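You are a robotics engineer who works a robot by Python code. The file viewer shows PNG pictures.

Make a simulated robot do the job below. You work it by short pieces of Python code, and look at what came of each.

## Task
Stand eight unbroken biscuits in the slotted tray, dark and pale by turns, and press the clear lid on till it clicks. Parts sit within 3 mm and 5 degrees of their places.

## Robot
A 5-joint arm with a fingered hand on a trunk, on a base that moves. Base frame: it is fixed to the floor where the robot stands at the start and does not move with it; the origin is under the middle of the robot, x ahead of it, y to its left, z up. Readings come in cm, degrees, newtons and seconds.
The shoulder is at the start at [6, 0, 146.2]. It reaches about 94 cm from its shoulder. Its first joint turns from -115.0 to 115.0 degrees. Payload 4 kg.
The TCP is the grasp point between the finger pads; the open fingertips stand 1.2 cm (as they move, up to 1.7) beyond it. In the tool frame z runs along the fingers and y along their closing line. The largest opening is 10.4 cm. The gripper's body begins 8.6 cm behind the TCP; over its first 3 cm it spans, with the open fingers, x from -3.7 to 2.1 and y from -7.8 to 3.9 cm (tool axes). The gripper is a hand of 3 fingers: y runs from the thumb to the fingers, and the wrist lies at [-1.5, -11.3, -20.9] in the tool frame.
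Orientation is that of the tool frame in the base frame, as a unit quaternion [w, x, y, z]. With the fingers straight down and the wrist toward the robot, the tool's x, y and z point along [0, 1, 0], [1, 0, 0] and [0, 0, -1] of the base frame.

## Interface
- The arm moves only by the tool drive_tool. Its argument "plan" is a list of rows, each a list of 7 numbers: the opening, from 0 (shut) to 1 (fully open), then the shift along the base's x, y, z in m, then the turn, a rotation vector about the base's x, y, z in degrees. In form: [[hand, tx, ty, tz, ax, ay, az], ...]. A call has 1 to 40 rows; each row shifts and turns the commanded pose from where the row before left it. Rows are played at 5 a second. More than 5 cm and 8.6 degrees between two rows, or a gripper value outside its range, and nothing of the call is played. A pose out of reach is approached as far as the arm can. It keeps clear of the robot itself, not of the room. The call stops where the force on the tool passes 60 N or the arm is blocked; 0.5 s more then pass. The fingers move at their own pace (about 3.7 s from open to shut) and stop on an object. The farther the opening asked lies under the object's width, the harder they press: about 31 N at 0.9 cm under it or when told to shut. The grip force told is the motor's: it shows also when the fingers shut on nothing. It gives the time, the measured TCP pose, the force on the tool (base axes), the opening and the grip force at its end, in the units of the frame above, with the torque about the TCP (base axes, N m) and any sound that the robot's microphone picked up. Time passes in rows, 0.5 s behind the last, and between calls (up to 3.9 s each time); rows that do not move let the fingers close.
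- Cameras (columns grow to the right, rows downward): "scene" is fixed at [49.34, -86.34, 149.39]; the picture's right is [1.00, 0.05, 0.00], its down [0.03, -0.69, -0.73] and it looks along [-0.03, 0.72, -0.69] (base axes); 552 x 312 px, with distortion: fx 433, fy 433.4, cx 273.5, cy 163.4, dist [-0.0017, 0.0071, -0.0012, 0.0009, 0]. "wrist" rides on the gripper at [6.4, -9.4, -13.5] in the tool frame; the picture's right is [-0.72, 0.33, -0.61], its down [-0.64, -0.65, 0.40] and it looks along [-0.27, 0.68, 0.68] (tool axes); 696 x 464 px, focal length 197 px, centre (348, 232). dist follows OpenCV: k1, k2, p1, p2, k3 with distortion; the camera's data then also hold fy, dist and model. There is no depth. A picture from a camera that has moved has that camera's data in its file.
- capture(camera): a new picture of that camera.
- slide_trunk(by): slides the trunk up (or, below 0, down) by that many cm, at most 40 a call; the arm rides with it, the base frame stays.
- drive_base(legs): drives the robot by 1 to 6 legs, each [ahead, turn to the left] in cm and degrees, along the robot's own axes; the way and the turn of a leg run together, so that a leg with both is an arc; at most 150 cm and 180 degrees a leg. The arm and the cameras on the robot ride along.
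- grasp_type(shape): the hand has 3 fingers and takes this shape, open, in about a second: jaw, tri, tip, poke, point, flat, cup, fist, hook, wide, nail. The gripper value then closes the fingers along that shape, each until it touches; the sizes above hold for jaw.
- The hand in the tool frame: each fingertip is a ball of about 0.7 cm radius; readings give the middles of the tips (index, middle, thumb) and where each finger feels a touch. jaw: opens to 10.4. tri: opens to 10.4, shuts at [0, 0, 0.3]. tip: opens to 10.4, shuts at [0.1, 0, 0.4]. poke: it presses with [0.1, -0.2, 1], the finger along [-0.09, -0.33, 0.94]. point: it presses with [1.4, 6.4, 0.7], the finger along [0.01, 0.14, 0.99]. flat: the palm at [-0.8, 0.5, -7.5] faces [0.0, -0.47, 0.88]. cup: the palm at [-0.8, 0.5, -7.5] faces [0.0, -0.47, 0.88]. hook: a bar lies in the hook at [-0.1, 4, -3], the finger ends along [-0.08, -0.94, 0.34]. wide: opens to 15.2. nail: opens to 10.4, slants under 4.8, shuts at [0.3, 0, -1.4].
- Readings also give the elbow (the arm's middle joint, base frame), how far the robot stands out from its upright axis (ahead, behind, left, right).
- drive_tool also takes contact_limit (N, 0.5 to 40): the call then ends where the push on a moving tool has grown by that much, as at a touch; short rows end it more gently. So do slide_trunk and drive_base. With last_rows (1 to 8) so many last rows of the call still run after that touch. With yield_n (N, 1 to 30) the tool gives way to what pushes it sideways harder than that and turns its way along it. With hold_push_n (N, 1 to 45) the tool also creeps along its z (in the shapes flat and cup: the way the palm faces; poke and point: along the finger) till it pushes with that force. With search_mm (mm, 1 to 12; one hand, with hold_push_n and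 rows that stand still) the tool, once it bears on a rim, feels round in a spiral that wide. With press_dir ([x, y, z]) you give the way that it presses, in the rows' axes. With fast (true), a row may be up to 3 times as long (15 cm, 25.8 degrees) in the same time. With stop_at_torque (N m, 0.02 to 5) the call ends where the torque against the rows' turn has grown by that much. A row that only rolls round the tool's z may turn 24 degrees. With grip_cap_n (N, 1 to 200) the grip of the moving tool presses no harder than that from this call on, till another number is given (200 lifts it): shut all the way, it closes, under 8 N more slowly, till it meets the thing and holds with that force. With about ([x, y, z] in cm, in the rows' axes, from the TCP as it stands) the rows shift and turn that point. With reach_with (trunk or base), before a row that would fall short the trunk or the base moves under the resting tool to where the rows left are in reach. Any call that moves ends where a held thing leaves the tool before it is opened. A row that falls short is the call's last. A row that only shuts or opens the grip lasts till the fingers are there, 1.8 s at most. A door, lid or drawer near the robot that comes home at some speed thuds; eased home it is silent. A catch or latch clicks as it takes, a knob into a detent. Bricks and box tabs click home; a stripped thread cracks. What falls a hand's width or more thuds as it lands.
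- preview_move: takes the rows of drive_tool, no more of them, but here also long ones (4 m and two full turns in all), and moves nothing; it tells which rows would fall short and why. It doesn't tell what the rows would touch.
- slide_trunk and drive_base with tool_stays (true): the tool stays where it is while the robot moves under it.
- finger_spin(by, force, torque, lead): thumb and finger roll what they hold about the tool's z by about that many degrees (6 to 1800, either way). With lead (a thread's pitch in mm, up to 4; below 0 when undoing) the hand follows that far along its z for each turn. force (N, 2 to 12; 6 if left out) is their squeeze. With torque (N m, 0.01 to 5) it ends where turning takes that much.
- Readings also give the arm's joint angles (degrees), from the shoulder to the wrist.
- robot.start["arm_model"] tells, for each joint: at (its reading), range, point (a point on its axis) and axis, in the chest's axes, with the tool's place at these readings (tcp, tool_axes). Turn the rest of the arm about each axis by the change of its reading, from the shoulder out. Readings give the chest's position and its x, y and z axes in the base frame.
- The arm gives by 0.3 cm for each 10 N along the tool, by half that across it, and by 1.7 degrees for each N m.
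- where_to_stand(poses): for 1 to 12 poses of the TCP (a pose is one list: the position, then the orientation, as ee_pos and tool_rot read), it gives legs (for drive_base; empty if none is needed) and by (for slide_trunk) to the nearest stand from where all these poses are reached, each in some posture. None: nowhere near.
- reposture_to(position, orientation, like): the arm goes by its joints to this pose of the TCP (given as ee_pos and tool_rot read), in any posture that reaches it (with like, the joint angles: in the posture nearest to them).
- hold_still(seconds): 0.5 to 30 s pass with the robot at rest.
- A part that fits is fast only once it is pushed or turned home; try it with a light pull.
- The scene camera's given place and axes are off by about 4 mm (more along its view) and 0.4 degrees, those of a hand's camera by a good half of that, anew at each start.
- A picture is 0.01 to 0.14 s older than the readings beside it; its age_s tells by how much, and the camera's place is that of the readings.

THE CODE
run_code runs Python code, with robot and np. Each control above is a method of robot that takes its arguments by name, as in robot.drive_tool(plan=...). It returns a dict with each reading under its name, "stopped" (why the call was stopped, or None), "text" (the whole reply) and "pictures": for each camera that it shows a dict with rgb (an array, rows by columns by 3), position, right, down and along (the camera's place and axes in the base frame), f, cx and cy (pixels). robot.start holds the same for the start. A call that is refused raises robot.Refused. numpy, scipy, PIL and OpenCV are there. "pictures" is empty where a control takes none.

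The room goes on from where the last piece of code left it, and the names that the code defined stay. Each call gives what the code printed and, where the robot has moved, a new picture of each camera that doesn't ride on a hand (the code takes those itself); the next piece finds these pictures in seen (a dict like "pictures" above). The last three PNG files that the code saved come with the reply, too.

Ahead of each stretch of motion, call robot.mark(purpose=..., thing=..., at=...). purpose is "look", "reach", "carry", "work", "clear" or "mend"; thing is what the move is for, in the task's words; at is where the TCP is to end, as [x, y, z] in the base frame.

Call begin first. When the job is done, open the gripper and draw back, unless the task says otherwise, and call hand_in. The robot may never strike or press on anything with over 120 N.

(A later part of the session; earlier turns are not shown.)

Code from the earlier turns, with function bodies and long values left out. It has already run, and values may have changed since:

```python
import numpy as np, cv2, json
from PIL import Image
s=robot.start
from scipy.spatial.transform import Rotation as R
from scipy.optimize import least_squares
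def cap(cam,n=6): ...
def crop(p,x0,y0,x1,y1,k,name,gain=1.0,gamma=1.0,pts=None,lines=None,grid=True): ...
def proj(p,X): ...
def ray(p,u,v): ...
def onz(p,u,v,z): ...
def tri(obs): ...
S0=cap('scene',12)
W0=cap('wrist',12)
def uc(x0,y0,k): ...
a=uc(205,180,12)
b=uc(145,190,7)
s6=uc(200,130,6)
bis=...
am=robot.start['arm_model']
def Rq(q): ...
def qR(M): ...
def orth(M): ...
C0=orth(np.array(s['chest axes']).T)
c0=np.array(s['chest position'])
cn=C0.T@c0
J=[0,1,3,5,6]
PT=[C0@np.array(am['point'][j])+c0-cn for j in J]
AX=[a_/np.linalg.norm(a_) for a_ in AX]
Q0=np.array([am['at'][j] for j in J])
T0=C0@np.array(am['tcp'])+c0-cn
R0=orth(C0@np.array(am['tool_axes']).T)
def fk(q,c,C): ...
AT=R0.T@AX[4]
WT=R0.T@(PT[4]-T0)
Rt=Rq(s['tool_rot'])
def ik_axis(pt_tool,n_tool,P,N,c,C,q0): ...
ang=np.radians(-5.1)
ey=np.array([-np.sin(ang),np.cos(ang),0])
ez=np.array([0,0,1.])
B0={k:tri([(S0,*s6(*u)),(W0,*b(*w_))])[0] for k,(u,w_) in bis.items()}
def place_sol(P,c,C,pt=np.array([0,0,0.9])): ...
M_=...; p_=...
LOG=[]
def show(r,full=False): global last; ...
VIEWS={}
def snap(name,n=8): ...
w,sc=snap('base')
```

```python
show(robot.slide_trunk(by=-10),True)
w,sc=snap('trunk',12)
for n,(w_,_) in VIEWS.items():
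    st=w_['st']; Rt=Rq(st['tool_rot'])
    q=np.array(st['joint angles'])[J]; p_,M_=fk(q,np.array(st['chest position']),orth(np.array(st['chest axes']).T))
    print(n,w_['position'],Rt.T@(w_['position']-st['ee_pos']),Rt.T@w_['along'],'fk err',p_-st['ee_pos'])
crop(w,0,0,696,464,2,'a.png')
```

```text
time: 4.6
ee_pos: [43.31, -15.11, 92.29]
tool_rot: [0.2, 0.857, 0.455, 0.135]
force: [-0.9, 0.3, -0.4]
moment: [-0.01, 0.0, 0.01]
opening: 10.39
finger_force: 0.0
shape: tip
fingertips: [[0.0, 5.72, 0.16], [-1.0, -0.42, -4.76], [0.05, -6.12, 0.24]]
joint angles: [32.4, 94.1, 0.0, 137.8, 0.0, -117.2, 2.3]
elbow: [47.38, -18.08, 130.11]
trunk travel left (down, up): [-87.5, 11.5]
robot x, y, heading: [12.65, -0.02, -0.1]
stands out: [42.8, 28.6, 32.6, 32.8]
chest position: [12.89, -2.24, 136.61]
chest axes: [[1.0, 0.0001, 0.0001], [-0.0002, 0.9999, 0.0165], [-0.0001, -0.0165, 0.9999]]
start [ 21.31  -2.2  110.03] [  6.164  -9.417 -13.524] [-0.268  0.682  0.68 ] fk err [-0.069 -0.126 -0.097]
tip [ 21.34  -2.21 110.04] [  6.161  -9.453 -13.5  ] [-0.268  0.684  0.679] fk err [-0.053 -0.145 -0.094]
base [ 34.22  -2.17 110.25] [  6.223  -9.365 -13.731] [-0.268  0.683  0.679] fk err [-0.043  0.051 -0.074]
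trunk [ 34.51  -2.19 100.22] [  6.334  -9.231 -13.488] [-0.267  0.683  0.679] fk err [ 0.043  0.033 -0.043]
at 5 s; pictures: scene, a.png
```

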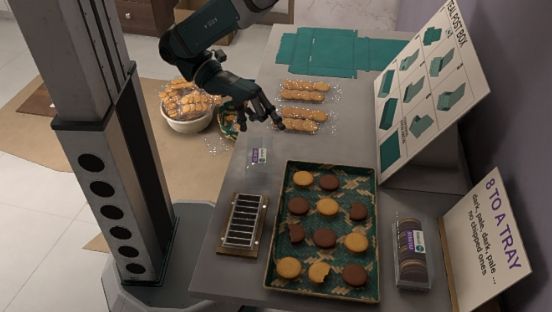

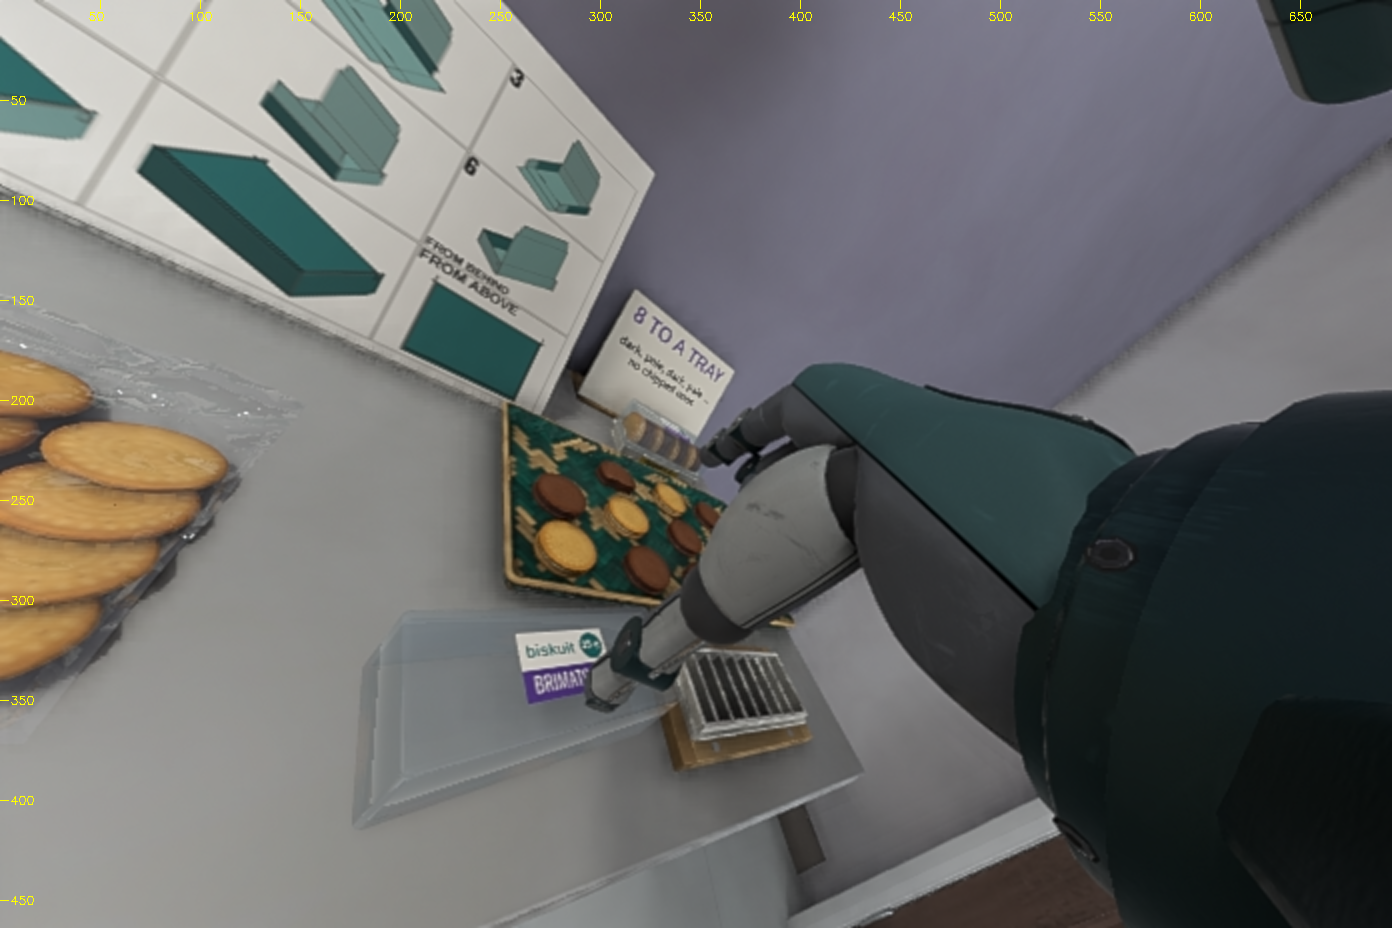

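```python
def chest():
    L=[l for l in LOG[2:] if 'chest position' in l][-6:]
    c=np.mean([l['chest position'] for l in L],0); c[2]=146.5-(97.5+LOG[-1]['trunk travel left (down, up)'][0])
    return c,orth(np.array(LOG[-1]['chest axes']).T)
def cur(): return np.array(LOG[-1]['ee_pos']),Rq(LOG[-1]['tool_rot'])
def curq(): return np.array(LOG[-1]['joint angles'])[J]
def ik5(v,q0=None):
    c,C=chest(); q0=curq() if q0 is None else q0
    full=lambda x:np.array([x[0],x[1],x[2],v[3]-x[1]-x[2],v[4]])
    r=least_squares(lambda x:fk(full(x),c,C)[0]-v[:3],q0[:3]); q=full(r.x)
    assert np.linalg.norm(r.fun)<0.02,('unreachable',v)
    return q,fk(q,c,C)[1]
def q2v(q):
    p,M=fk(q,*chest()); return np.r_[p,q[1]+q[2]+q[3],q[4]]
def pose2v(p,M):
    c,C=chest()
    def f(q):
        p_,M_=fk(q,c,C); return np.r_[10*(p_-p),30*R.from_matrix(M_@M.T).as_rotvec()]
    return q2v(least_squares(f,curq()).x)
def nvec(th): return np.array([np.cos(np.radians(th)),0,-np.sin(np.radians(th))])
def v_axis(pt,n,P,N,roll0):
    q,e=ik_axis(pt,n,P,N,*chest(),[45,90,110,-75,roll0]); assert e<0.02; return q2v(q)
def path(ways,hand,vmax=3.0,wmax=7.5,blend=2.0,acc=0.34,h0=None,hspan=(0,1)):
    """ways: 5-vectors (TCP xyz, pitch, roll); corners rounded; eased speed"""
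    p,M=cur(); V=[pose2v(p,M)]+[np.array(w_,float) for w_ in ways]
    pts=[V[0]]
    for i in range(1,len(V)):
        if i<len(V)-1:
            d0=np.linalg.norm((V[i]-V[i-1])[:3]); d1=np.linalg.norm((V[i+1]-V[i])[:3])
            A=V[i]+(V[i-1]-V[i])*min(.5,blend/max(d0,1e-6)); B=V[i]+(V[i+1]-V[i])*min(.5,blend/max(d1,1e-6))
            st=pts[-1]; pts+=[st+(A-st)*t for t in np.linspace(0,1,9)[1:]]
            pts+=[(1-t)**2*A+2*t*(1-t)*V[i]+t*t*B for t in np.linspace(0,1,9)[1:]]
        else:
            st=pts[-1]; pts+=[st+(V[i]-st)*t for t in np.linspace(0,1,9)[1:]]
    pts=np.array(pts); q=None; Ms=[]
    for v in pts: q,M_=ik5(v,q); Ms.append(M_)
    ds=[max(np.linalg.norm((pts[i+1]-pts[i])[:3])/vmax,np.degrees(R.from_matrix(Ms[i+1]@Ms[i].T).magnitude())/wmax,1e-9) for i in range(len(pts)-1)]
    S=np.r_[0,np.cumsum(ds)]; n=1
    prof=lambda n:np.array([min(1,acc*(i+1),acc*(n-i)) for i in range(n)])
    while prof(n).sum()<S[-1]: n+=1
    ss=np.cumsum(prof(n))/prof(n).sum()*S[-1]
    rows=[];pv=pts[0];pM=Ms[0];q=None; global TRAJ; TRAJ=[]
    for i,s_ in enumerate(ss):
        v=np.array([np.interp(s_,S,pts[:,j]) for j in range(5)]); q,M_=ik5(v,q)
        h=hand if h0 is None else h0+(hand-h0)*np.clip(((i+1)/n-hspan[0])/(hspan[1]-hspan[0]),0,1)
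        rows.append([float(h),*((v-pv)[:3]/100),*np.degrees(R.from_matrix(M_@pM.T).as_rotvec())]); pv=v;pM=M_; TRAJ.append((v,M_,q))
    return [[float(x) for x in r_] for r_ in rows]
def err():
    p,M=cur(); v,M_,q=TRAJ[-1]; print('  off',p-v[:3],np.degrees(R.from_matrix(M@M_.T).as_rotvec()),'trunk',LOG[-1]['trunk travel left (down, up)'],'tilt',LOG[-1]['chest axes'][2])
for i in range(8):
    print(i,place_sol(np.array([40.7,-31.4,82.8])+ey*(i-3.5)*1.61,*chest())[0])
PTB=np.array([0.05,0,0.9])
vg=v_axis(PTB,nvec(58),np.r_[B0['D2'][:2],80.6],ez,45); print(vg)
rows=path([vg+[0,0,5,0,0]],0.56); print(np.array(rows)); print(TRAJ[0][2],TRAJ[-1][2])
print(robot.preview_move(plan=rows)['text'])
```

```text
0 [ 54.464  97.372 110.344 -95.333 -71.806  60.514]
1 [ 53.185  95.601 113.396 -93.36  -68.679  56.185]
2 [ 51.827  94.154 116.009 -91.648 -65.708  52.276]
3 [ 50.387  92.952 118.293 -90.137 -62.823  48.672]
4 [ 48.861  91.946 120.317 -88.789 -59.977  45.298]
5 [ 47.246  91.103 122.124 -87.578 -57.139  42.105]
6 [ 45.538  90.398 123.748 -86.486 -54.285  39.058]
7 [ 43.733  89.812 125.209 -85.499 -51.398  36.132]
[ 51.202 -26.727  81.337 131.99   45.137]
[[ 0.56   0.004 -0.005 -0.003  1.945 -0.276 -1.61 ]
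 [ 0.56   0.007 -0.011 -0.006  3.857 -0.609 -3.199]
 [ 0.56   0.011 -0.016 -0.008  5.651 -1.023 -4.726]
 [ 0.56   0.011 -0.016 -0.008  5.596 -1.14  -4.763]
 [ 0.56   0.011 -0.017 -0.008  5.526 -1.223 -4.821]
 [ 0.56   0.011 -0.017 -0.009  5.446 -1.273 -4.897]
 [ 0.56   0.011 -0.017 -0.009  5.356 -1.292 -4.988]
 [ 0.56   0.008 -0.012 -0.006  3.589 -0.875 -3.454]
 [ 0.56   0.004 -0.006 -0.003  1.771 -0.431 -1.741]]
[  33.254   92.918  137.643 -115.092    4.198] [ 43.062  81.156 120.763 -69.929  45.137]
every row is in reach
fingertips at the last pose, as now bent (base frame): [[53.2, -31.1, 86.1], [48.6, -25.8, 89.8], [50.7, -19.6, 86.1]]
at 5 s; pictures: scene
```

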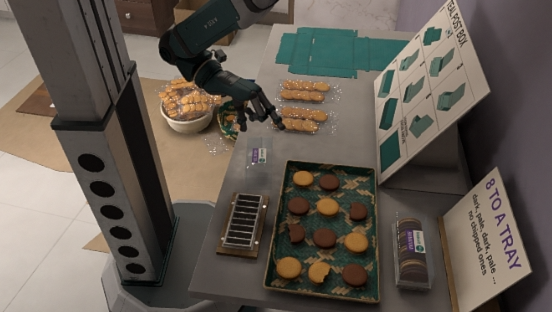

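```python
show(robot.drive_tool(plan=rows),True); err()
w,sc=snap('pre0',12)
crop(w,0,0,696,464,2,'a.png')
crop(sc,170,60,400,290,5,'b.png',gain=1.5,gamma=0.8)
```

```text
time: 6.9
ee_pos: [51.09, -26.43, 86.37]
tool_rot: [-0.032, 0.956, 0.106, 0.273]
force: [-0.3, 0.2, -0.4]
moment: [-0.02, 0.03, 0.0]
opening: 5.7
finger_force: 0.1
shape: tip
fingertips: [[-0.01, 3.6, 0.3], [-1.0, -0.42, -4.76], [0.04, -3.69, 0.3]]
joint angles: [42.8, 81.5, 0.0, 120.6, 0.0, -69.8, 45.2]
elbow: [43.87, -23.23, 137.62]
joints allow a turn about the tool's z of: [0.0, 0.0]
trunk travel left (down, up): [-87.5, 11.5]
robot x, y, heading: [12.65, -0.02, -0.1]
stands out: [40.3, 28.6, 32.6, 33.3]
chest position: [12.9, -2.25, 136.61]
chest axes: [[1.0, 0.0001, 0.0], [-0.0001, 0.9999, 0.0166], [0.0, -0.0166, 0.9999]]
  off [-0.112  0.297  0.033] [0.162 0.144 0.24 ] trunk [-87.5, 11.5] tilt [0.0, -0.0166, 0.9999]
at 7 s; pictures: scene, a.png, b.png
```

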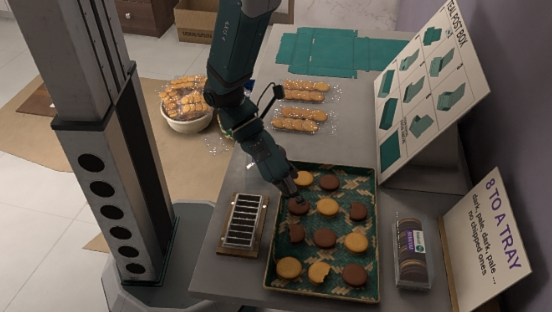

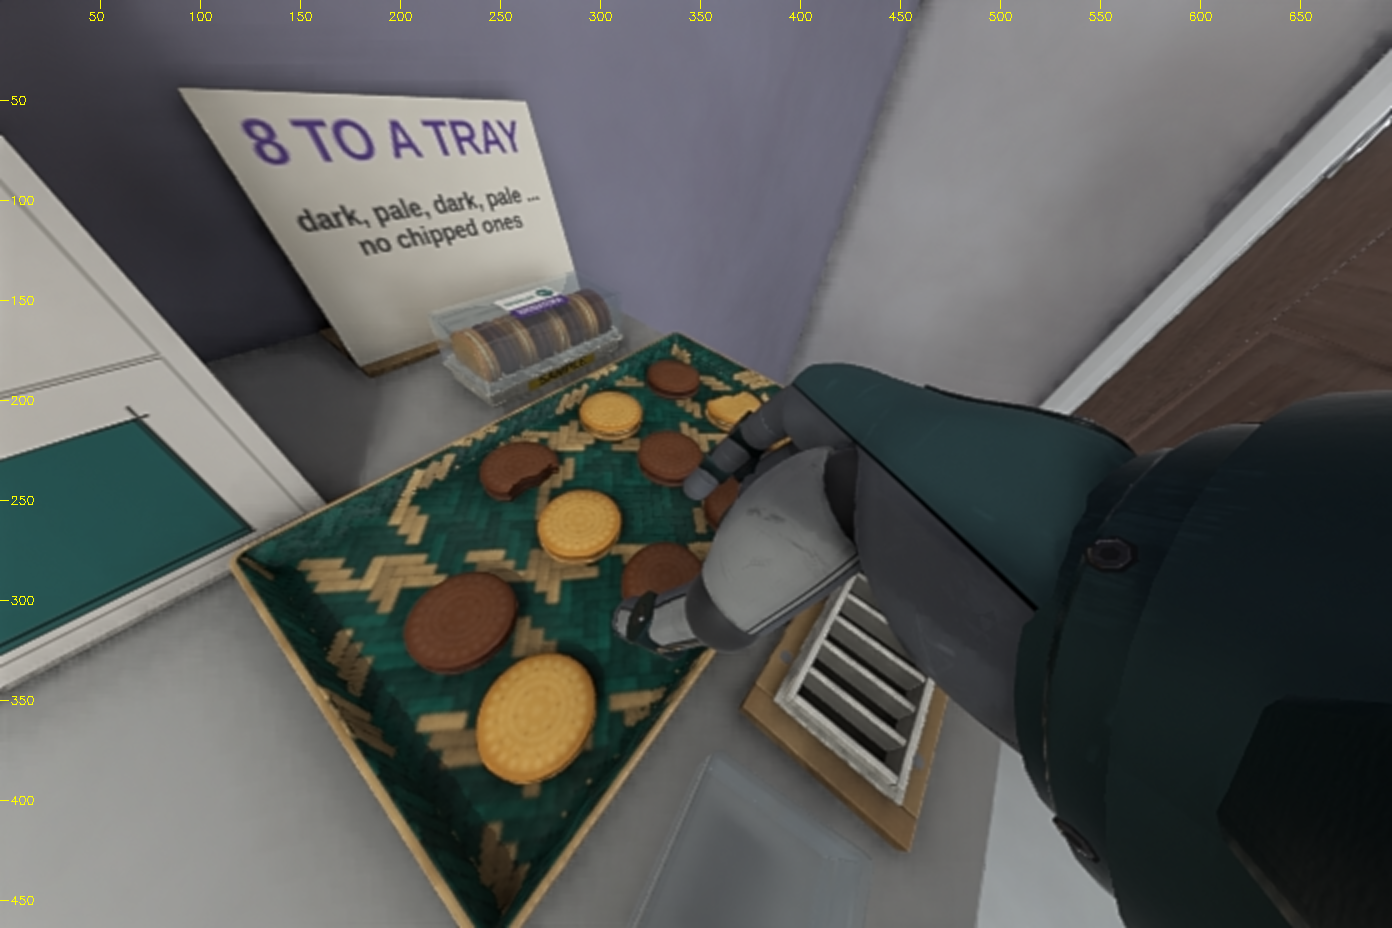

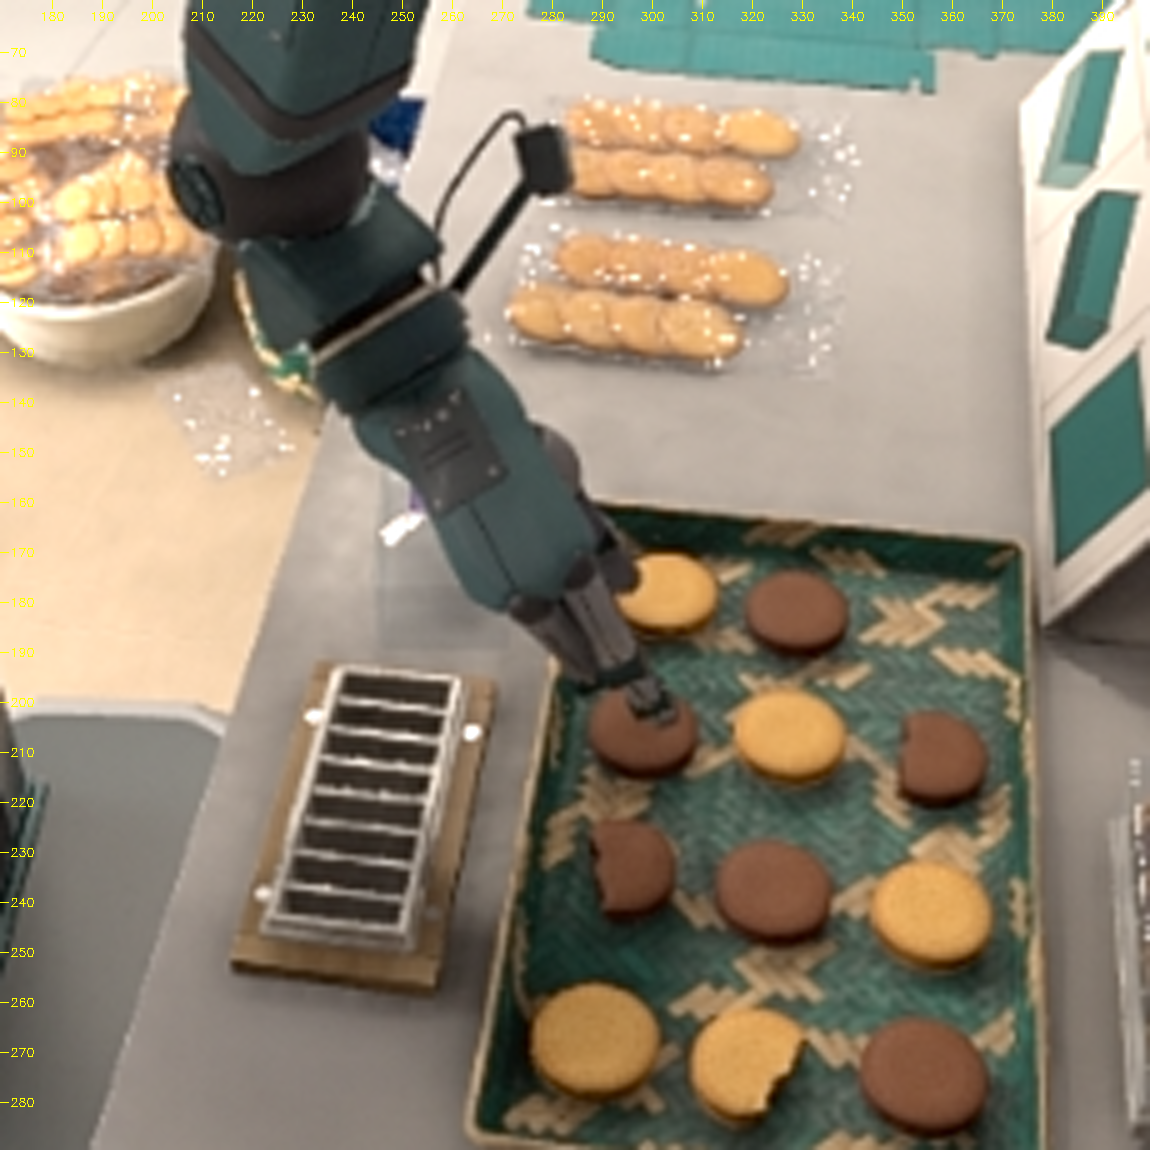

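```python
W3=VIEWS['pre0'][0]; W1=VIEWS['base'][0]; W2=VIEWS['trunk'][0]
crop(W3,360,280,480,435,8,'a.png',gain=1.4,gamma=0.8)
crop(W3,190,200,370,400,6,'b.png',gain=1.3,gamma=0.8)
crop(W3,205,130,365,225,9,'c.png',gain=1.4,gamma=0.9)
```

```text
at 7 s; pictures: a.png, b.png, c.png
```

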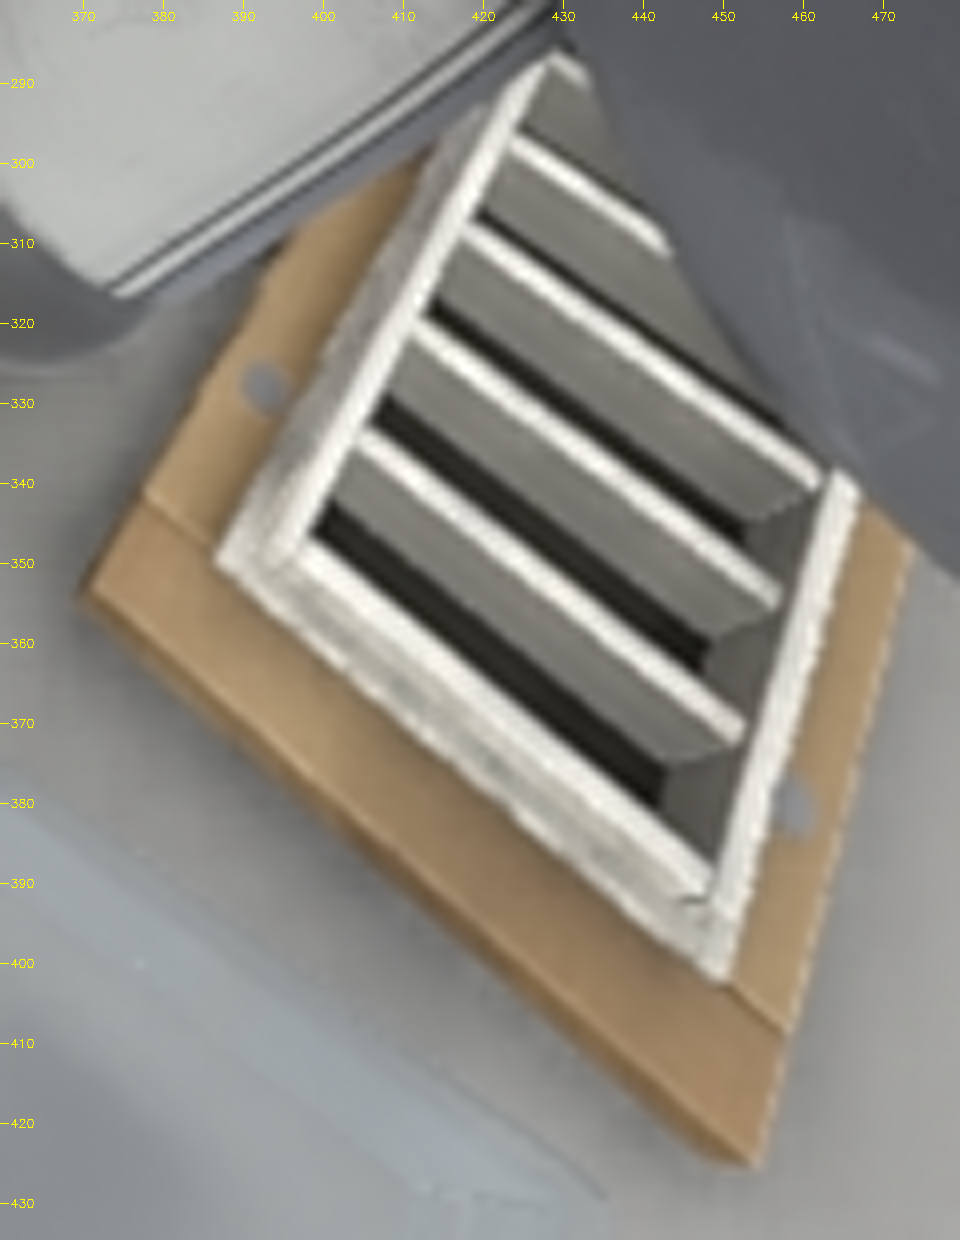

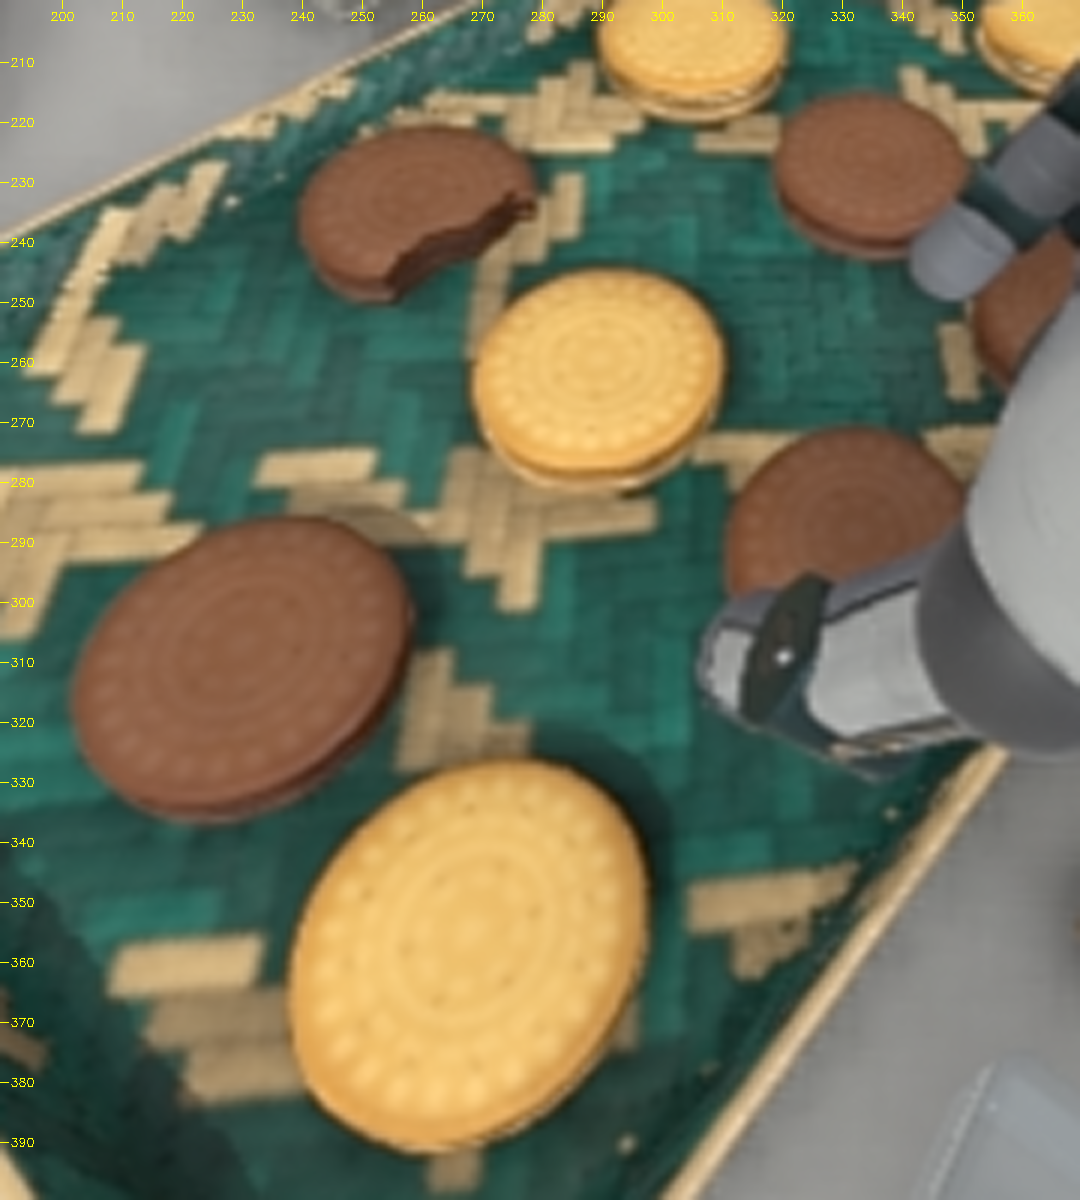

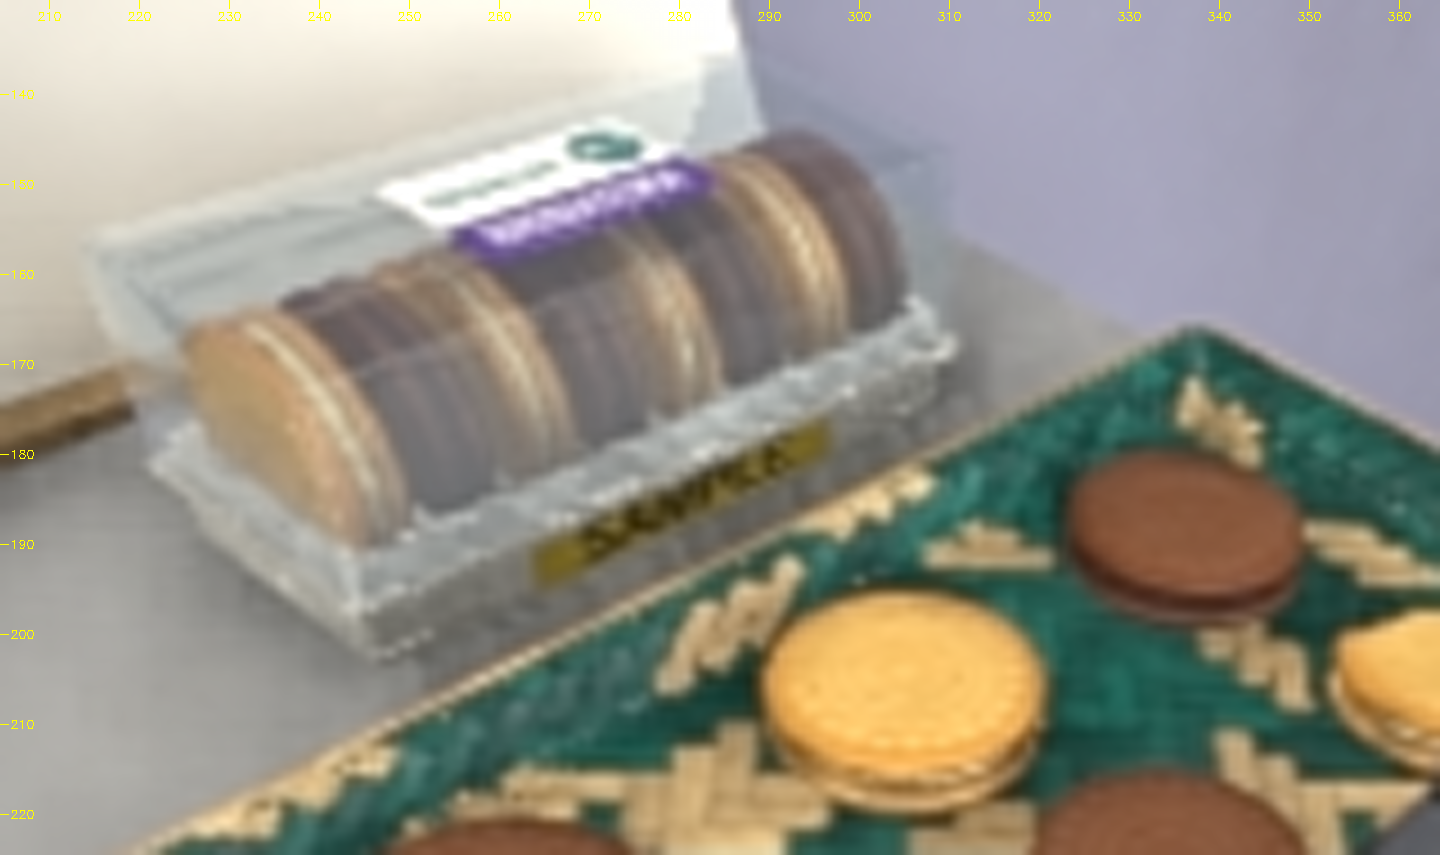

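```python
crop(W1,195,335,375,425,8,'a.png',gain=1.1)
crop(W2,320,305,415,395,12,'b.png',gain=1.1)
crop(W1,205,165,375,345,6,'c.png',gain=1.1)
```

```text
at 7 s; pictures: a.png, b.png, c.png
```

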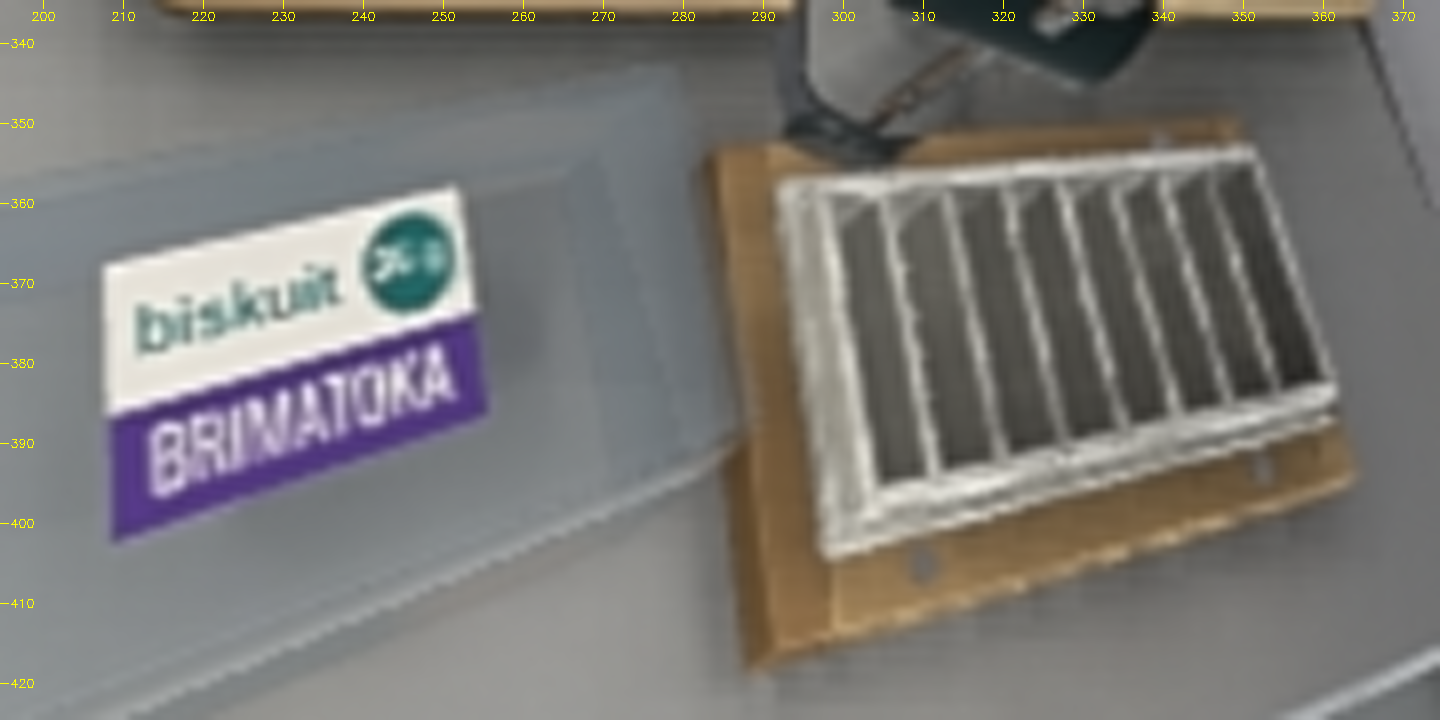

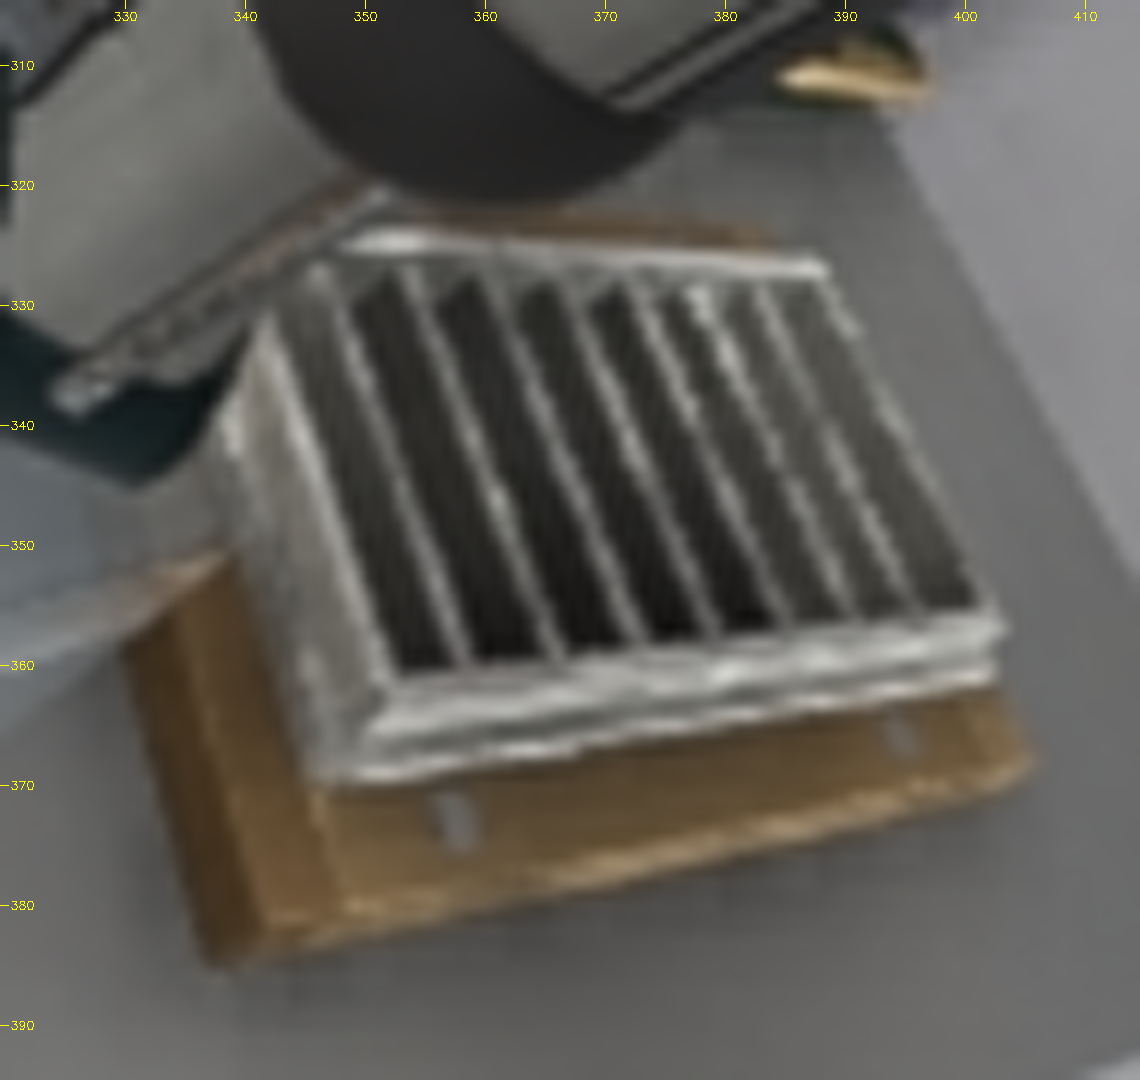

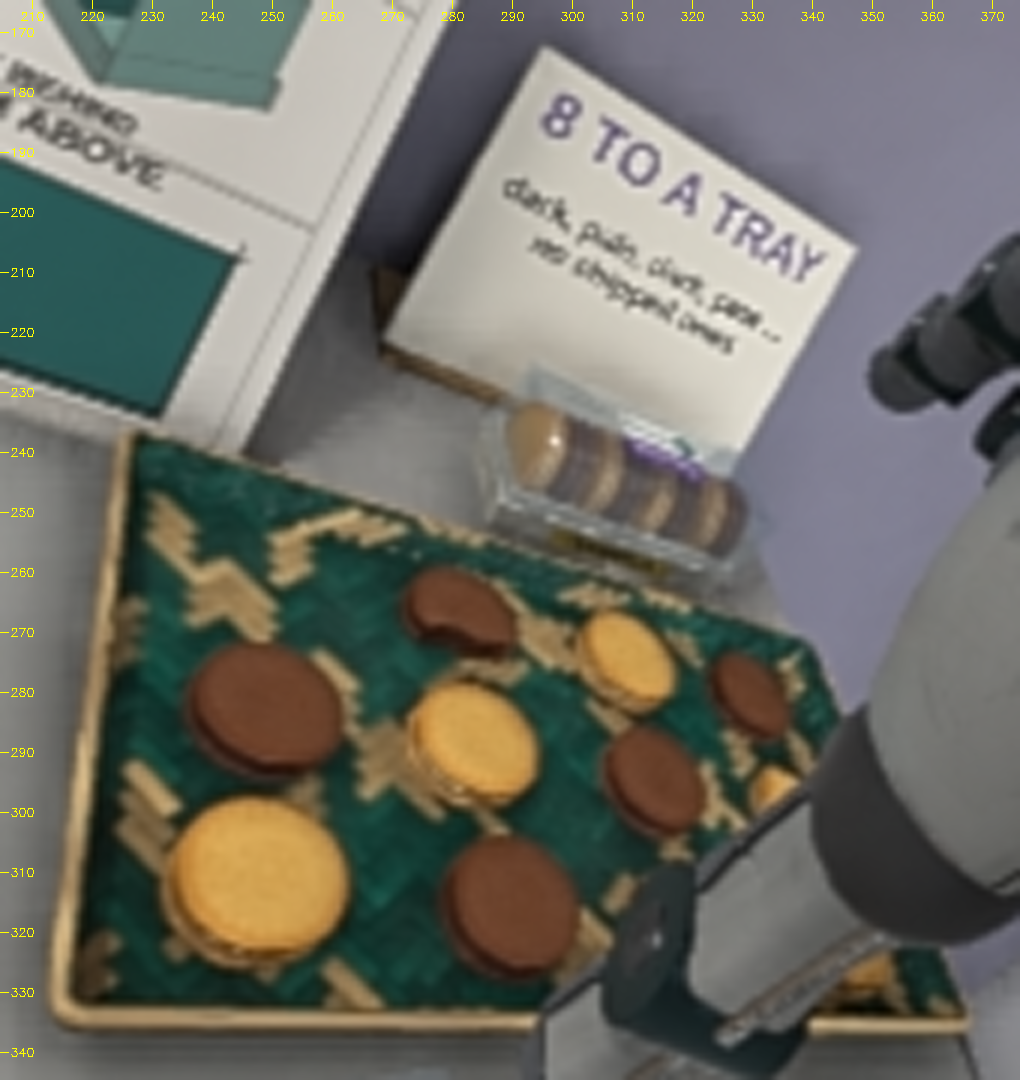

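```python
from scipy.ndimage import map_coordinates, gaussian_filter
from scipy.sparse import lil_matrix
WS=[W0,W1,W2,W3]
MR0=orth(np.mean([Rq(w_['st']['tool_rot']).T@np.c_[w_['right'],w_['down'],w_['along']] for w_ in WS],0))
MP0=np.array([6.36,-9.39,-13.52])
print([Rq(w_['st']['tool_rot']).T@(w_['position']-w_['st']['ee_pos']) for w_ in WS])
CAL={'mount':np.zeros(6),'scene':np.zeros(6),'view':{}}
SR0=orth(np.c_[S0['right'],S0['down'],S0['along']]); SP0=S0['position'].copy()
rv=lambda d:R.from_rotvec(np.radians(d)).as_matrix()
def cam(p,mount=None,scene=None,dv=None):
    o=dict(p)
    if 'dist' in p:
        d=CAL['scene'] if scene is None else scene; P=SP0+SR0@d[:3]; M=SR0@rv(d[3:])
    else:
        m=CAL['mount'] if mount is None else mount; d=CAL['view'].get(p['st']['time'],np.zeros(6)) if dv is None else dv
        Rt=rv(d[3:])@Rq(p['st']['tool_rot']); P=np.array(p['st']['ee_pos'])+d[:3]+Rt@(MP0+m[:3]); M=Rt@MR0@rv(m[3:])
    o['position']=P;o['right'],o['down'],o['along']=M.T; return o
HM=np.zeros((464,696),np.uint8)
cv2.fillPoly(HM,[np.array([[696,190],[560,195],[410,176],[345,215],[336,248],[345,262],[340,290],[303,298],[288,345],[298,360],[375,330],[415,298],[445,322],[515,385],[560,464],[696,464]])],1)
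def sample(c,X):
    uv=proj(c,X.reshape(-1,3)); im=c['avg']
    ok=(uv[:,0]>1)&(uv[:,0]<im.shape[1]-2)&(uv[:,1]>1)&(uv[:,1]<im.shape[0]-2)&((X.reshape(-1,3)-c['position'])@c['along']>1)
    if 'dist' not in c: ok&=map_coordinates(HM,[uv[:,1],uv[:,0]],order=0)==0
    v=np.stack([map_coordinates(im[...,k],[uv[:,1],uv[:,0]],order=1) for k in range(3)],-1)
    return v.reshape(*X.shape[:-1],3),ok.reshape(X.shape[:-1])
def grid(P,e1,e2,h,n): 
    t=np.linspace(-h,h,n); return P+t[None,:,None]*e1+t[:,None,None]*e2
c6=uc(205,165,6)
sA=tri([(S0,497,166.5),(W1,*c6(543,45)),(W3,89,43.5)]); sB=tri([(S0,531.5,272),(W1,*c6(859,249)),(W3,263,50.5)]); sC=tri([(S0,442.5,216.5),(W1,*c6(385,338)),(W3,179.5,182.5)])
pA=tri([(S0,490.5,90.5),(W0,287.5,109),(W1,300,125),(W2,327.5,86.5)]); pB=tri([(S0,380.7,173),(W1,*c6(160,417)),(W3,126,264.5)]); pC=tri([(S0,379,84),(W0,0,108),(W1,-10,170)]) 
pD=tri([(S0,380,145.5),(W0,183,180),(W1,176,217),(W2,200.5,173.5)])
for x in(sA,sB,sC,pA,pB,pD):print(x)
def ortho(c,P,e1,e2,h1,h2,res):
    X=P+np.arange(-h1,h1,res)[None,:,None]*e1+np.arange(-h2,h2,res)[:,None,None]*e2
    v,ok=sample(c,X); return (v*np.where(ok,1,.3)[...,None]).astype(np.uint8)
ims=[ortho(cam(p),np.array([54,-28,79.8]),np.array([1,0,0]),np.array([0,-1,0]),19,22,0.08) for p in [S0,W0,W1,W2,W3,VIEWS['pre0'][1]]]
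Image.fromarray(np.vstack([np.hstack(ims[:3]),np.hstack(ims[3:])])).save('a.png')
```

```text
[array([  6.164,  -9.417, -13.524]), array([  6.223,  -9.365, -13.731]), array([  6.334,  -9.231, -13.488]), array([  6.435,  -9.307, -13.45 ])]
(array([ 86.894, -28.235,  95.501]), [array([ 0.8, -1.3]), array([0.6, 0.6]), array([0.6, 2.3])])
(array([ 84.674, -50.264,  95.664]), [array([ 1.4, -1.5]), array([0.2, 0.4]), array([0.4, 0.9])])
(array([ 81.343, -27.813,  80.588]), [array([ 0.9, -0.9]), array([0.4, 0.4]), array([0.6, 1. ])])
(array([ 84.164, -20.837, 106.504]), [array([ 0.1, -0.6]), array([0.3, 0.1]), array([-0.1,  0.2]), array([-0.4,  0.3])])
(array([ 70.037, -16.744,  81.503]), [array([ 0.7, -0.5]), array([0.6, 0.3]), array([0.4, 1.3])])
(array([70.984, -7.308, 81.326]), [array([ 0. , -0.1]), array([ 0.6, -0.2]), array([-0.2, -0.4]), array([-0.4,  1. ])])
at 7 s; pictures: a.png
```

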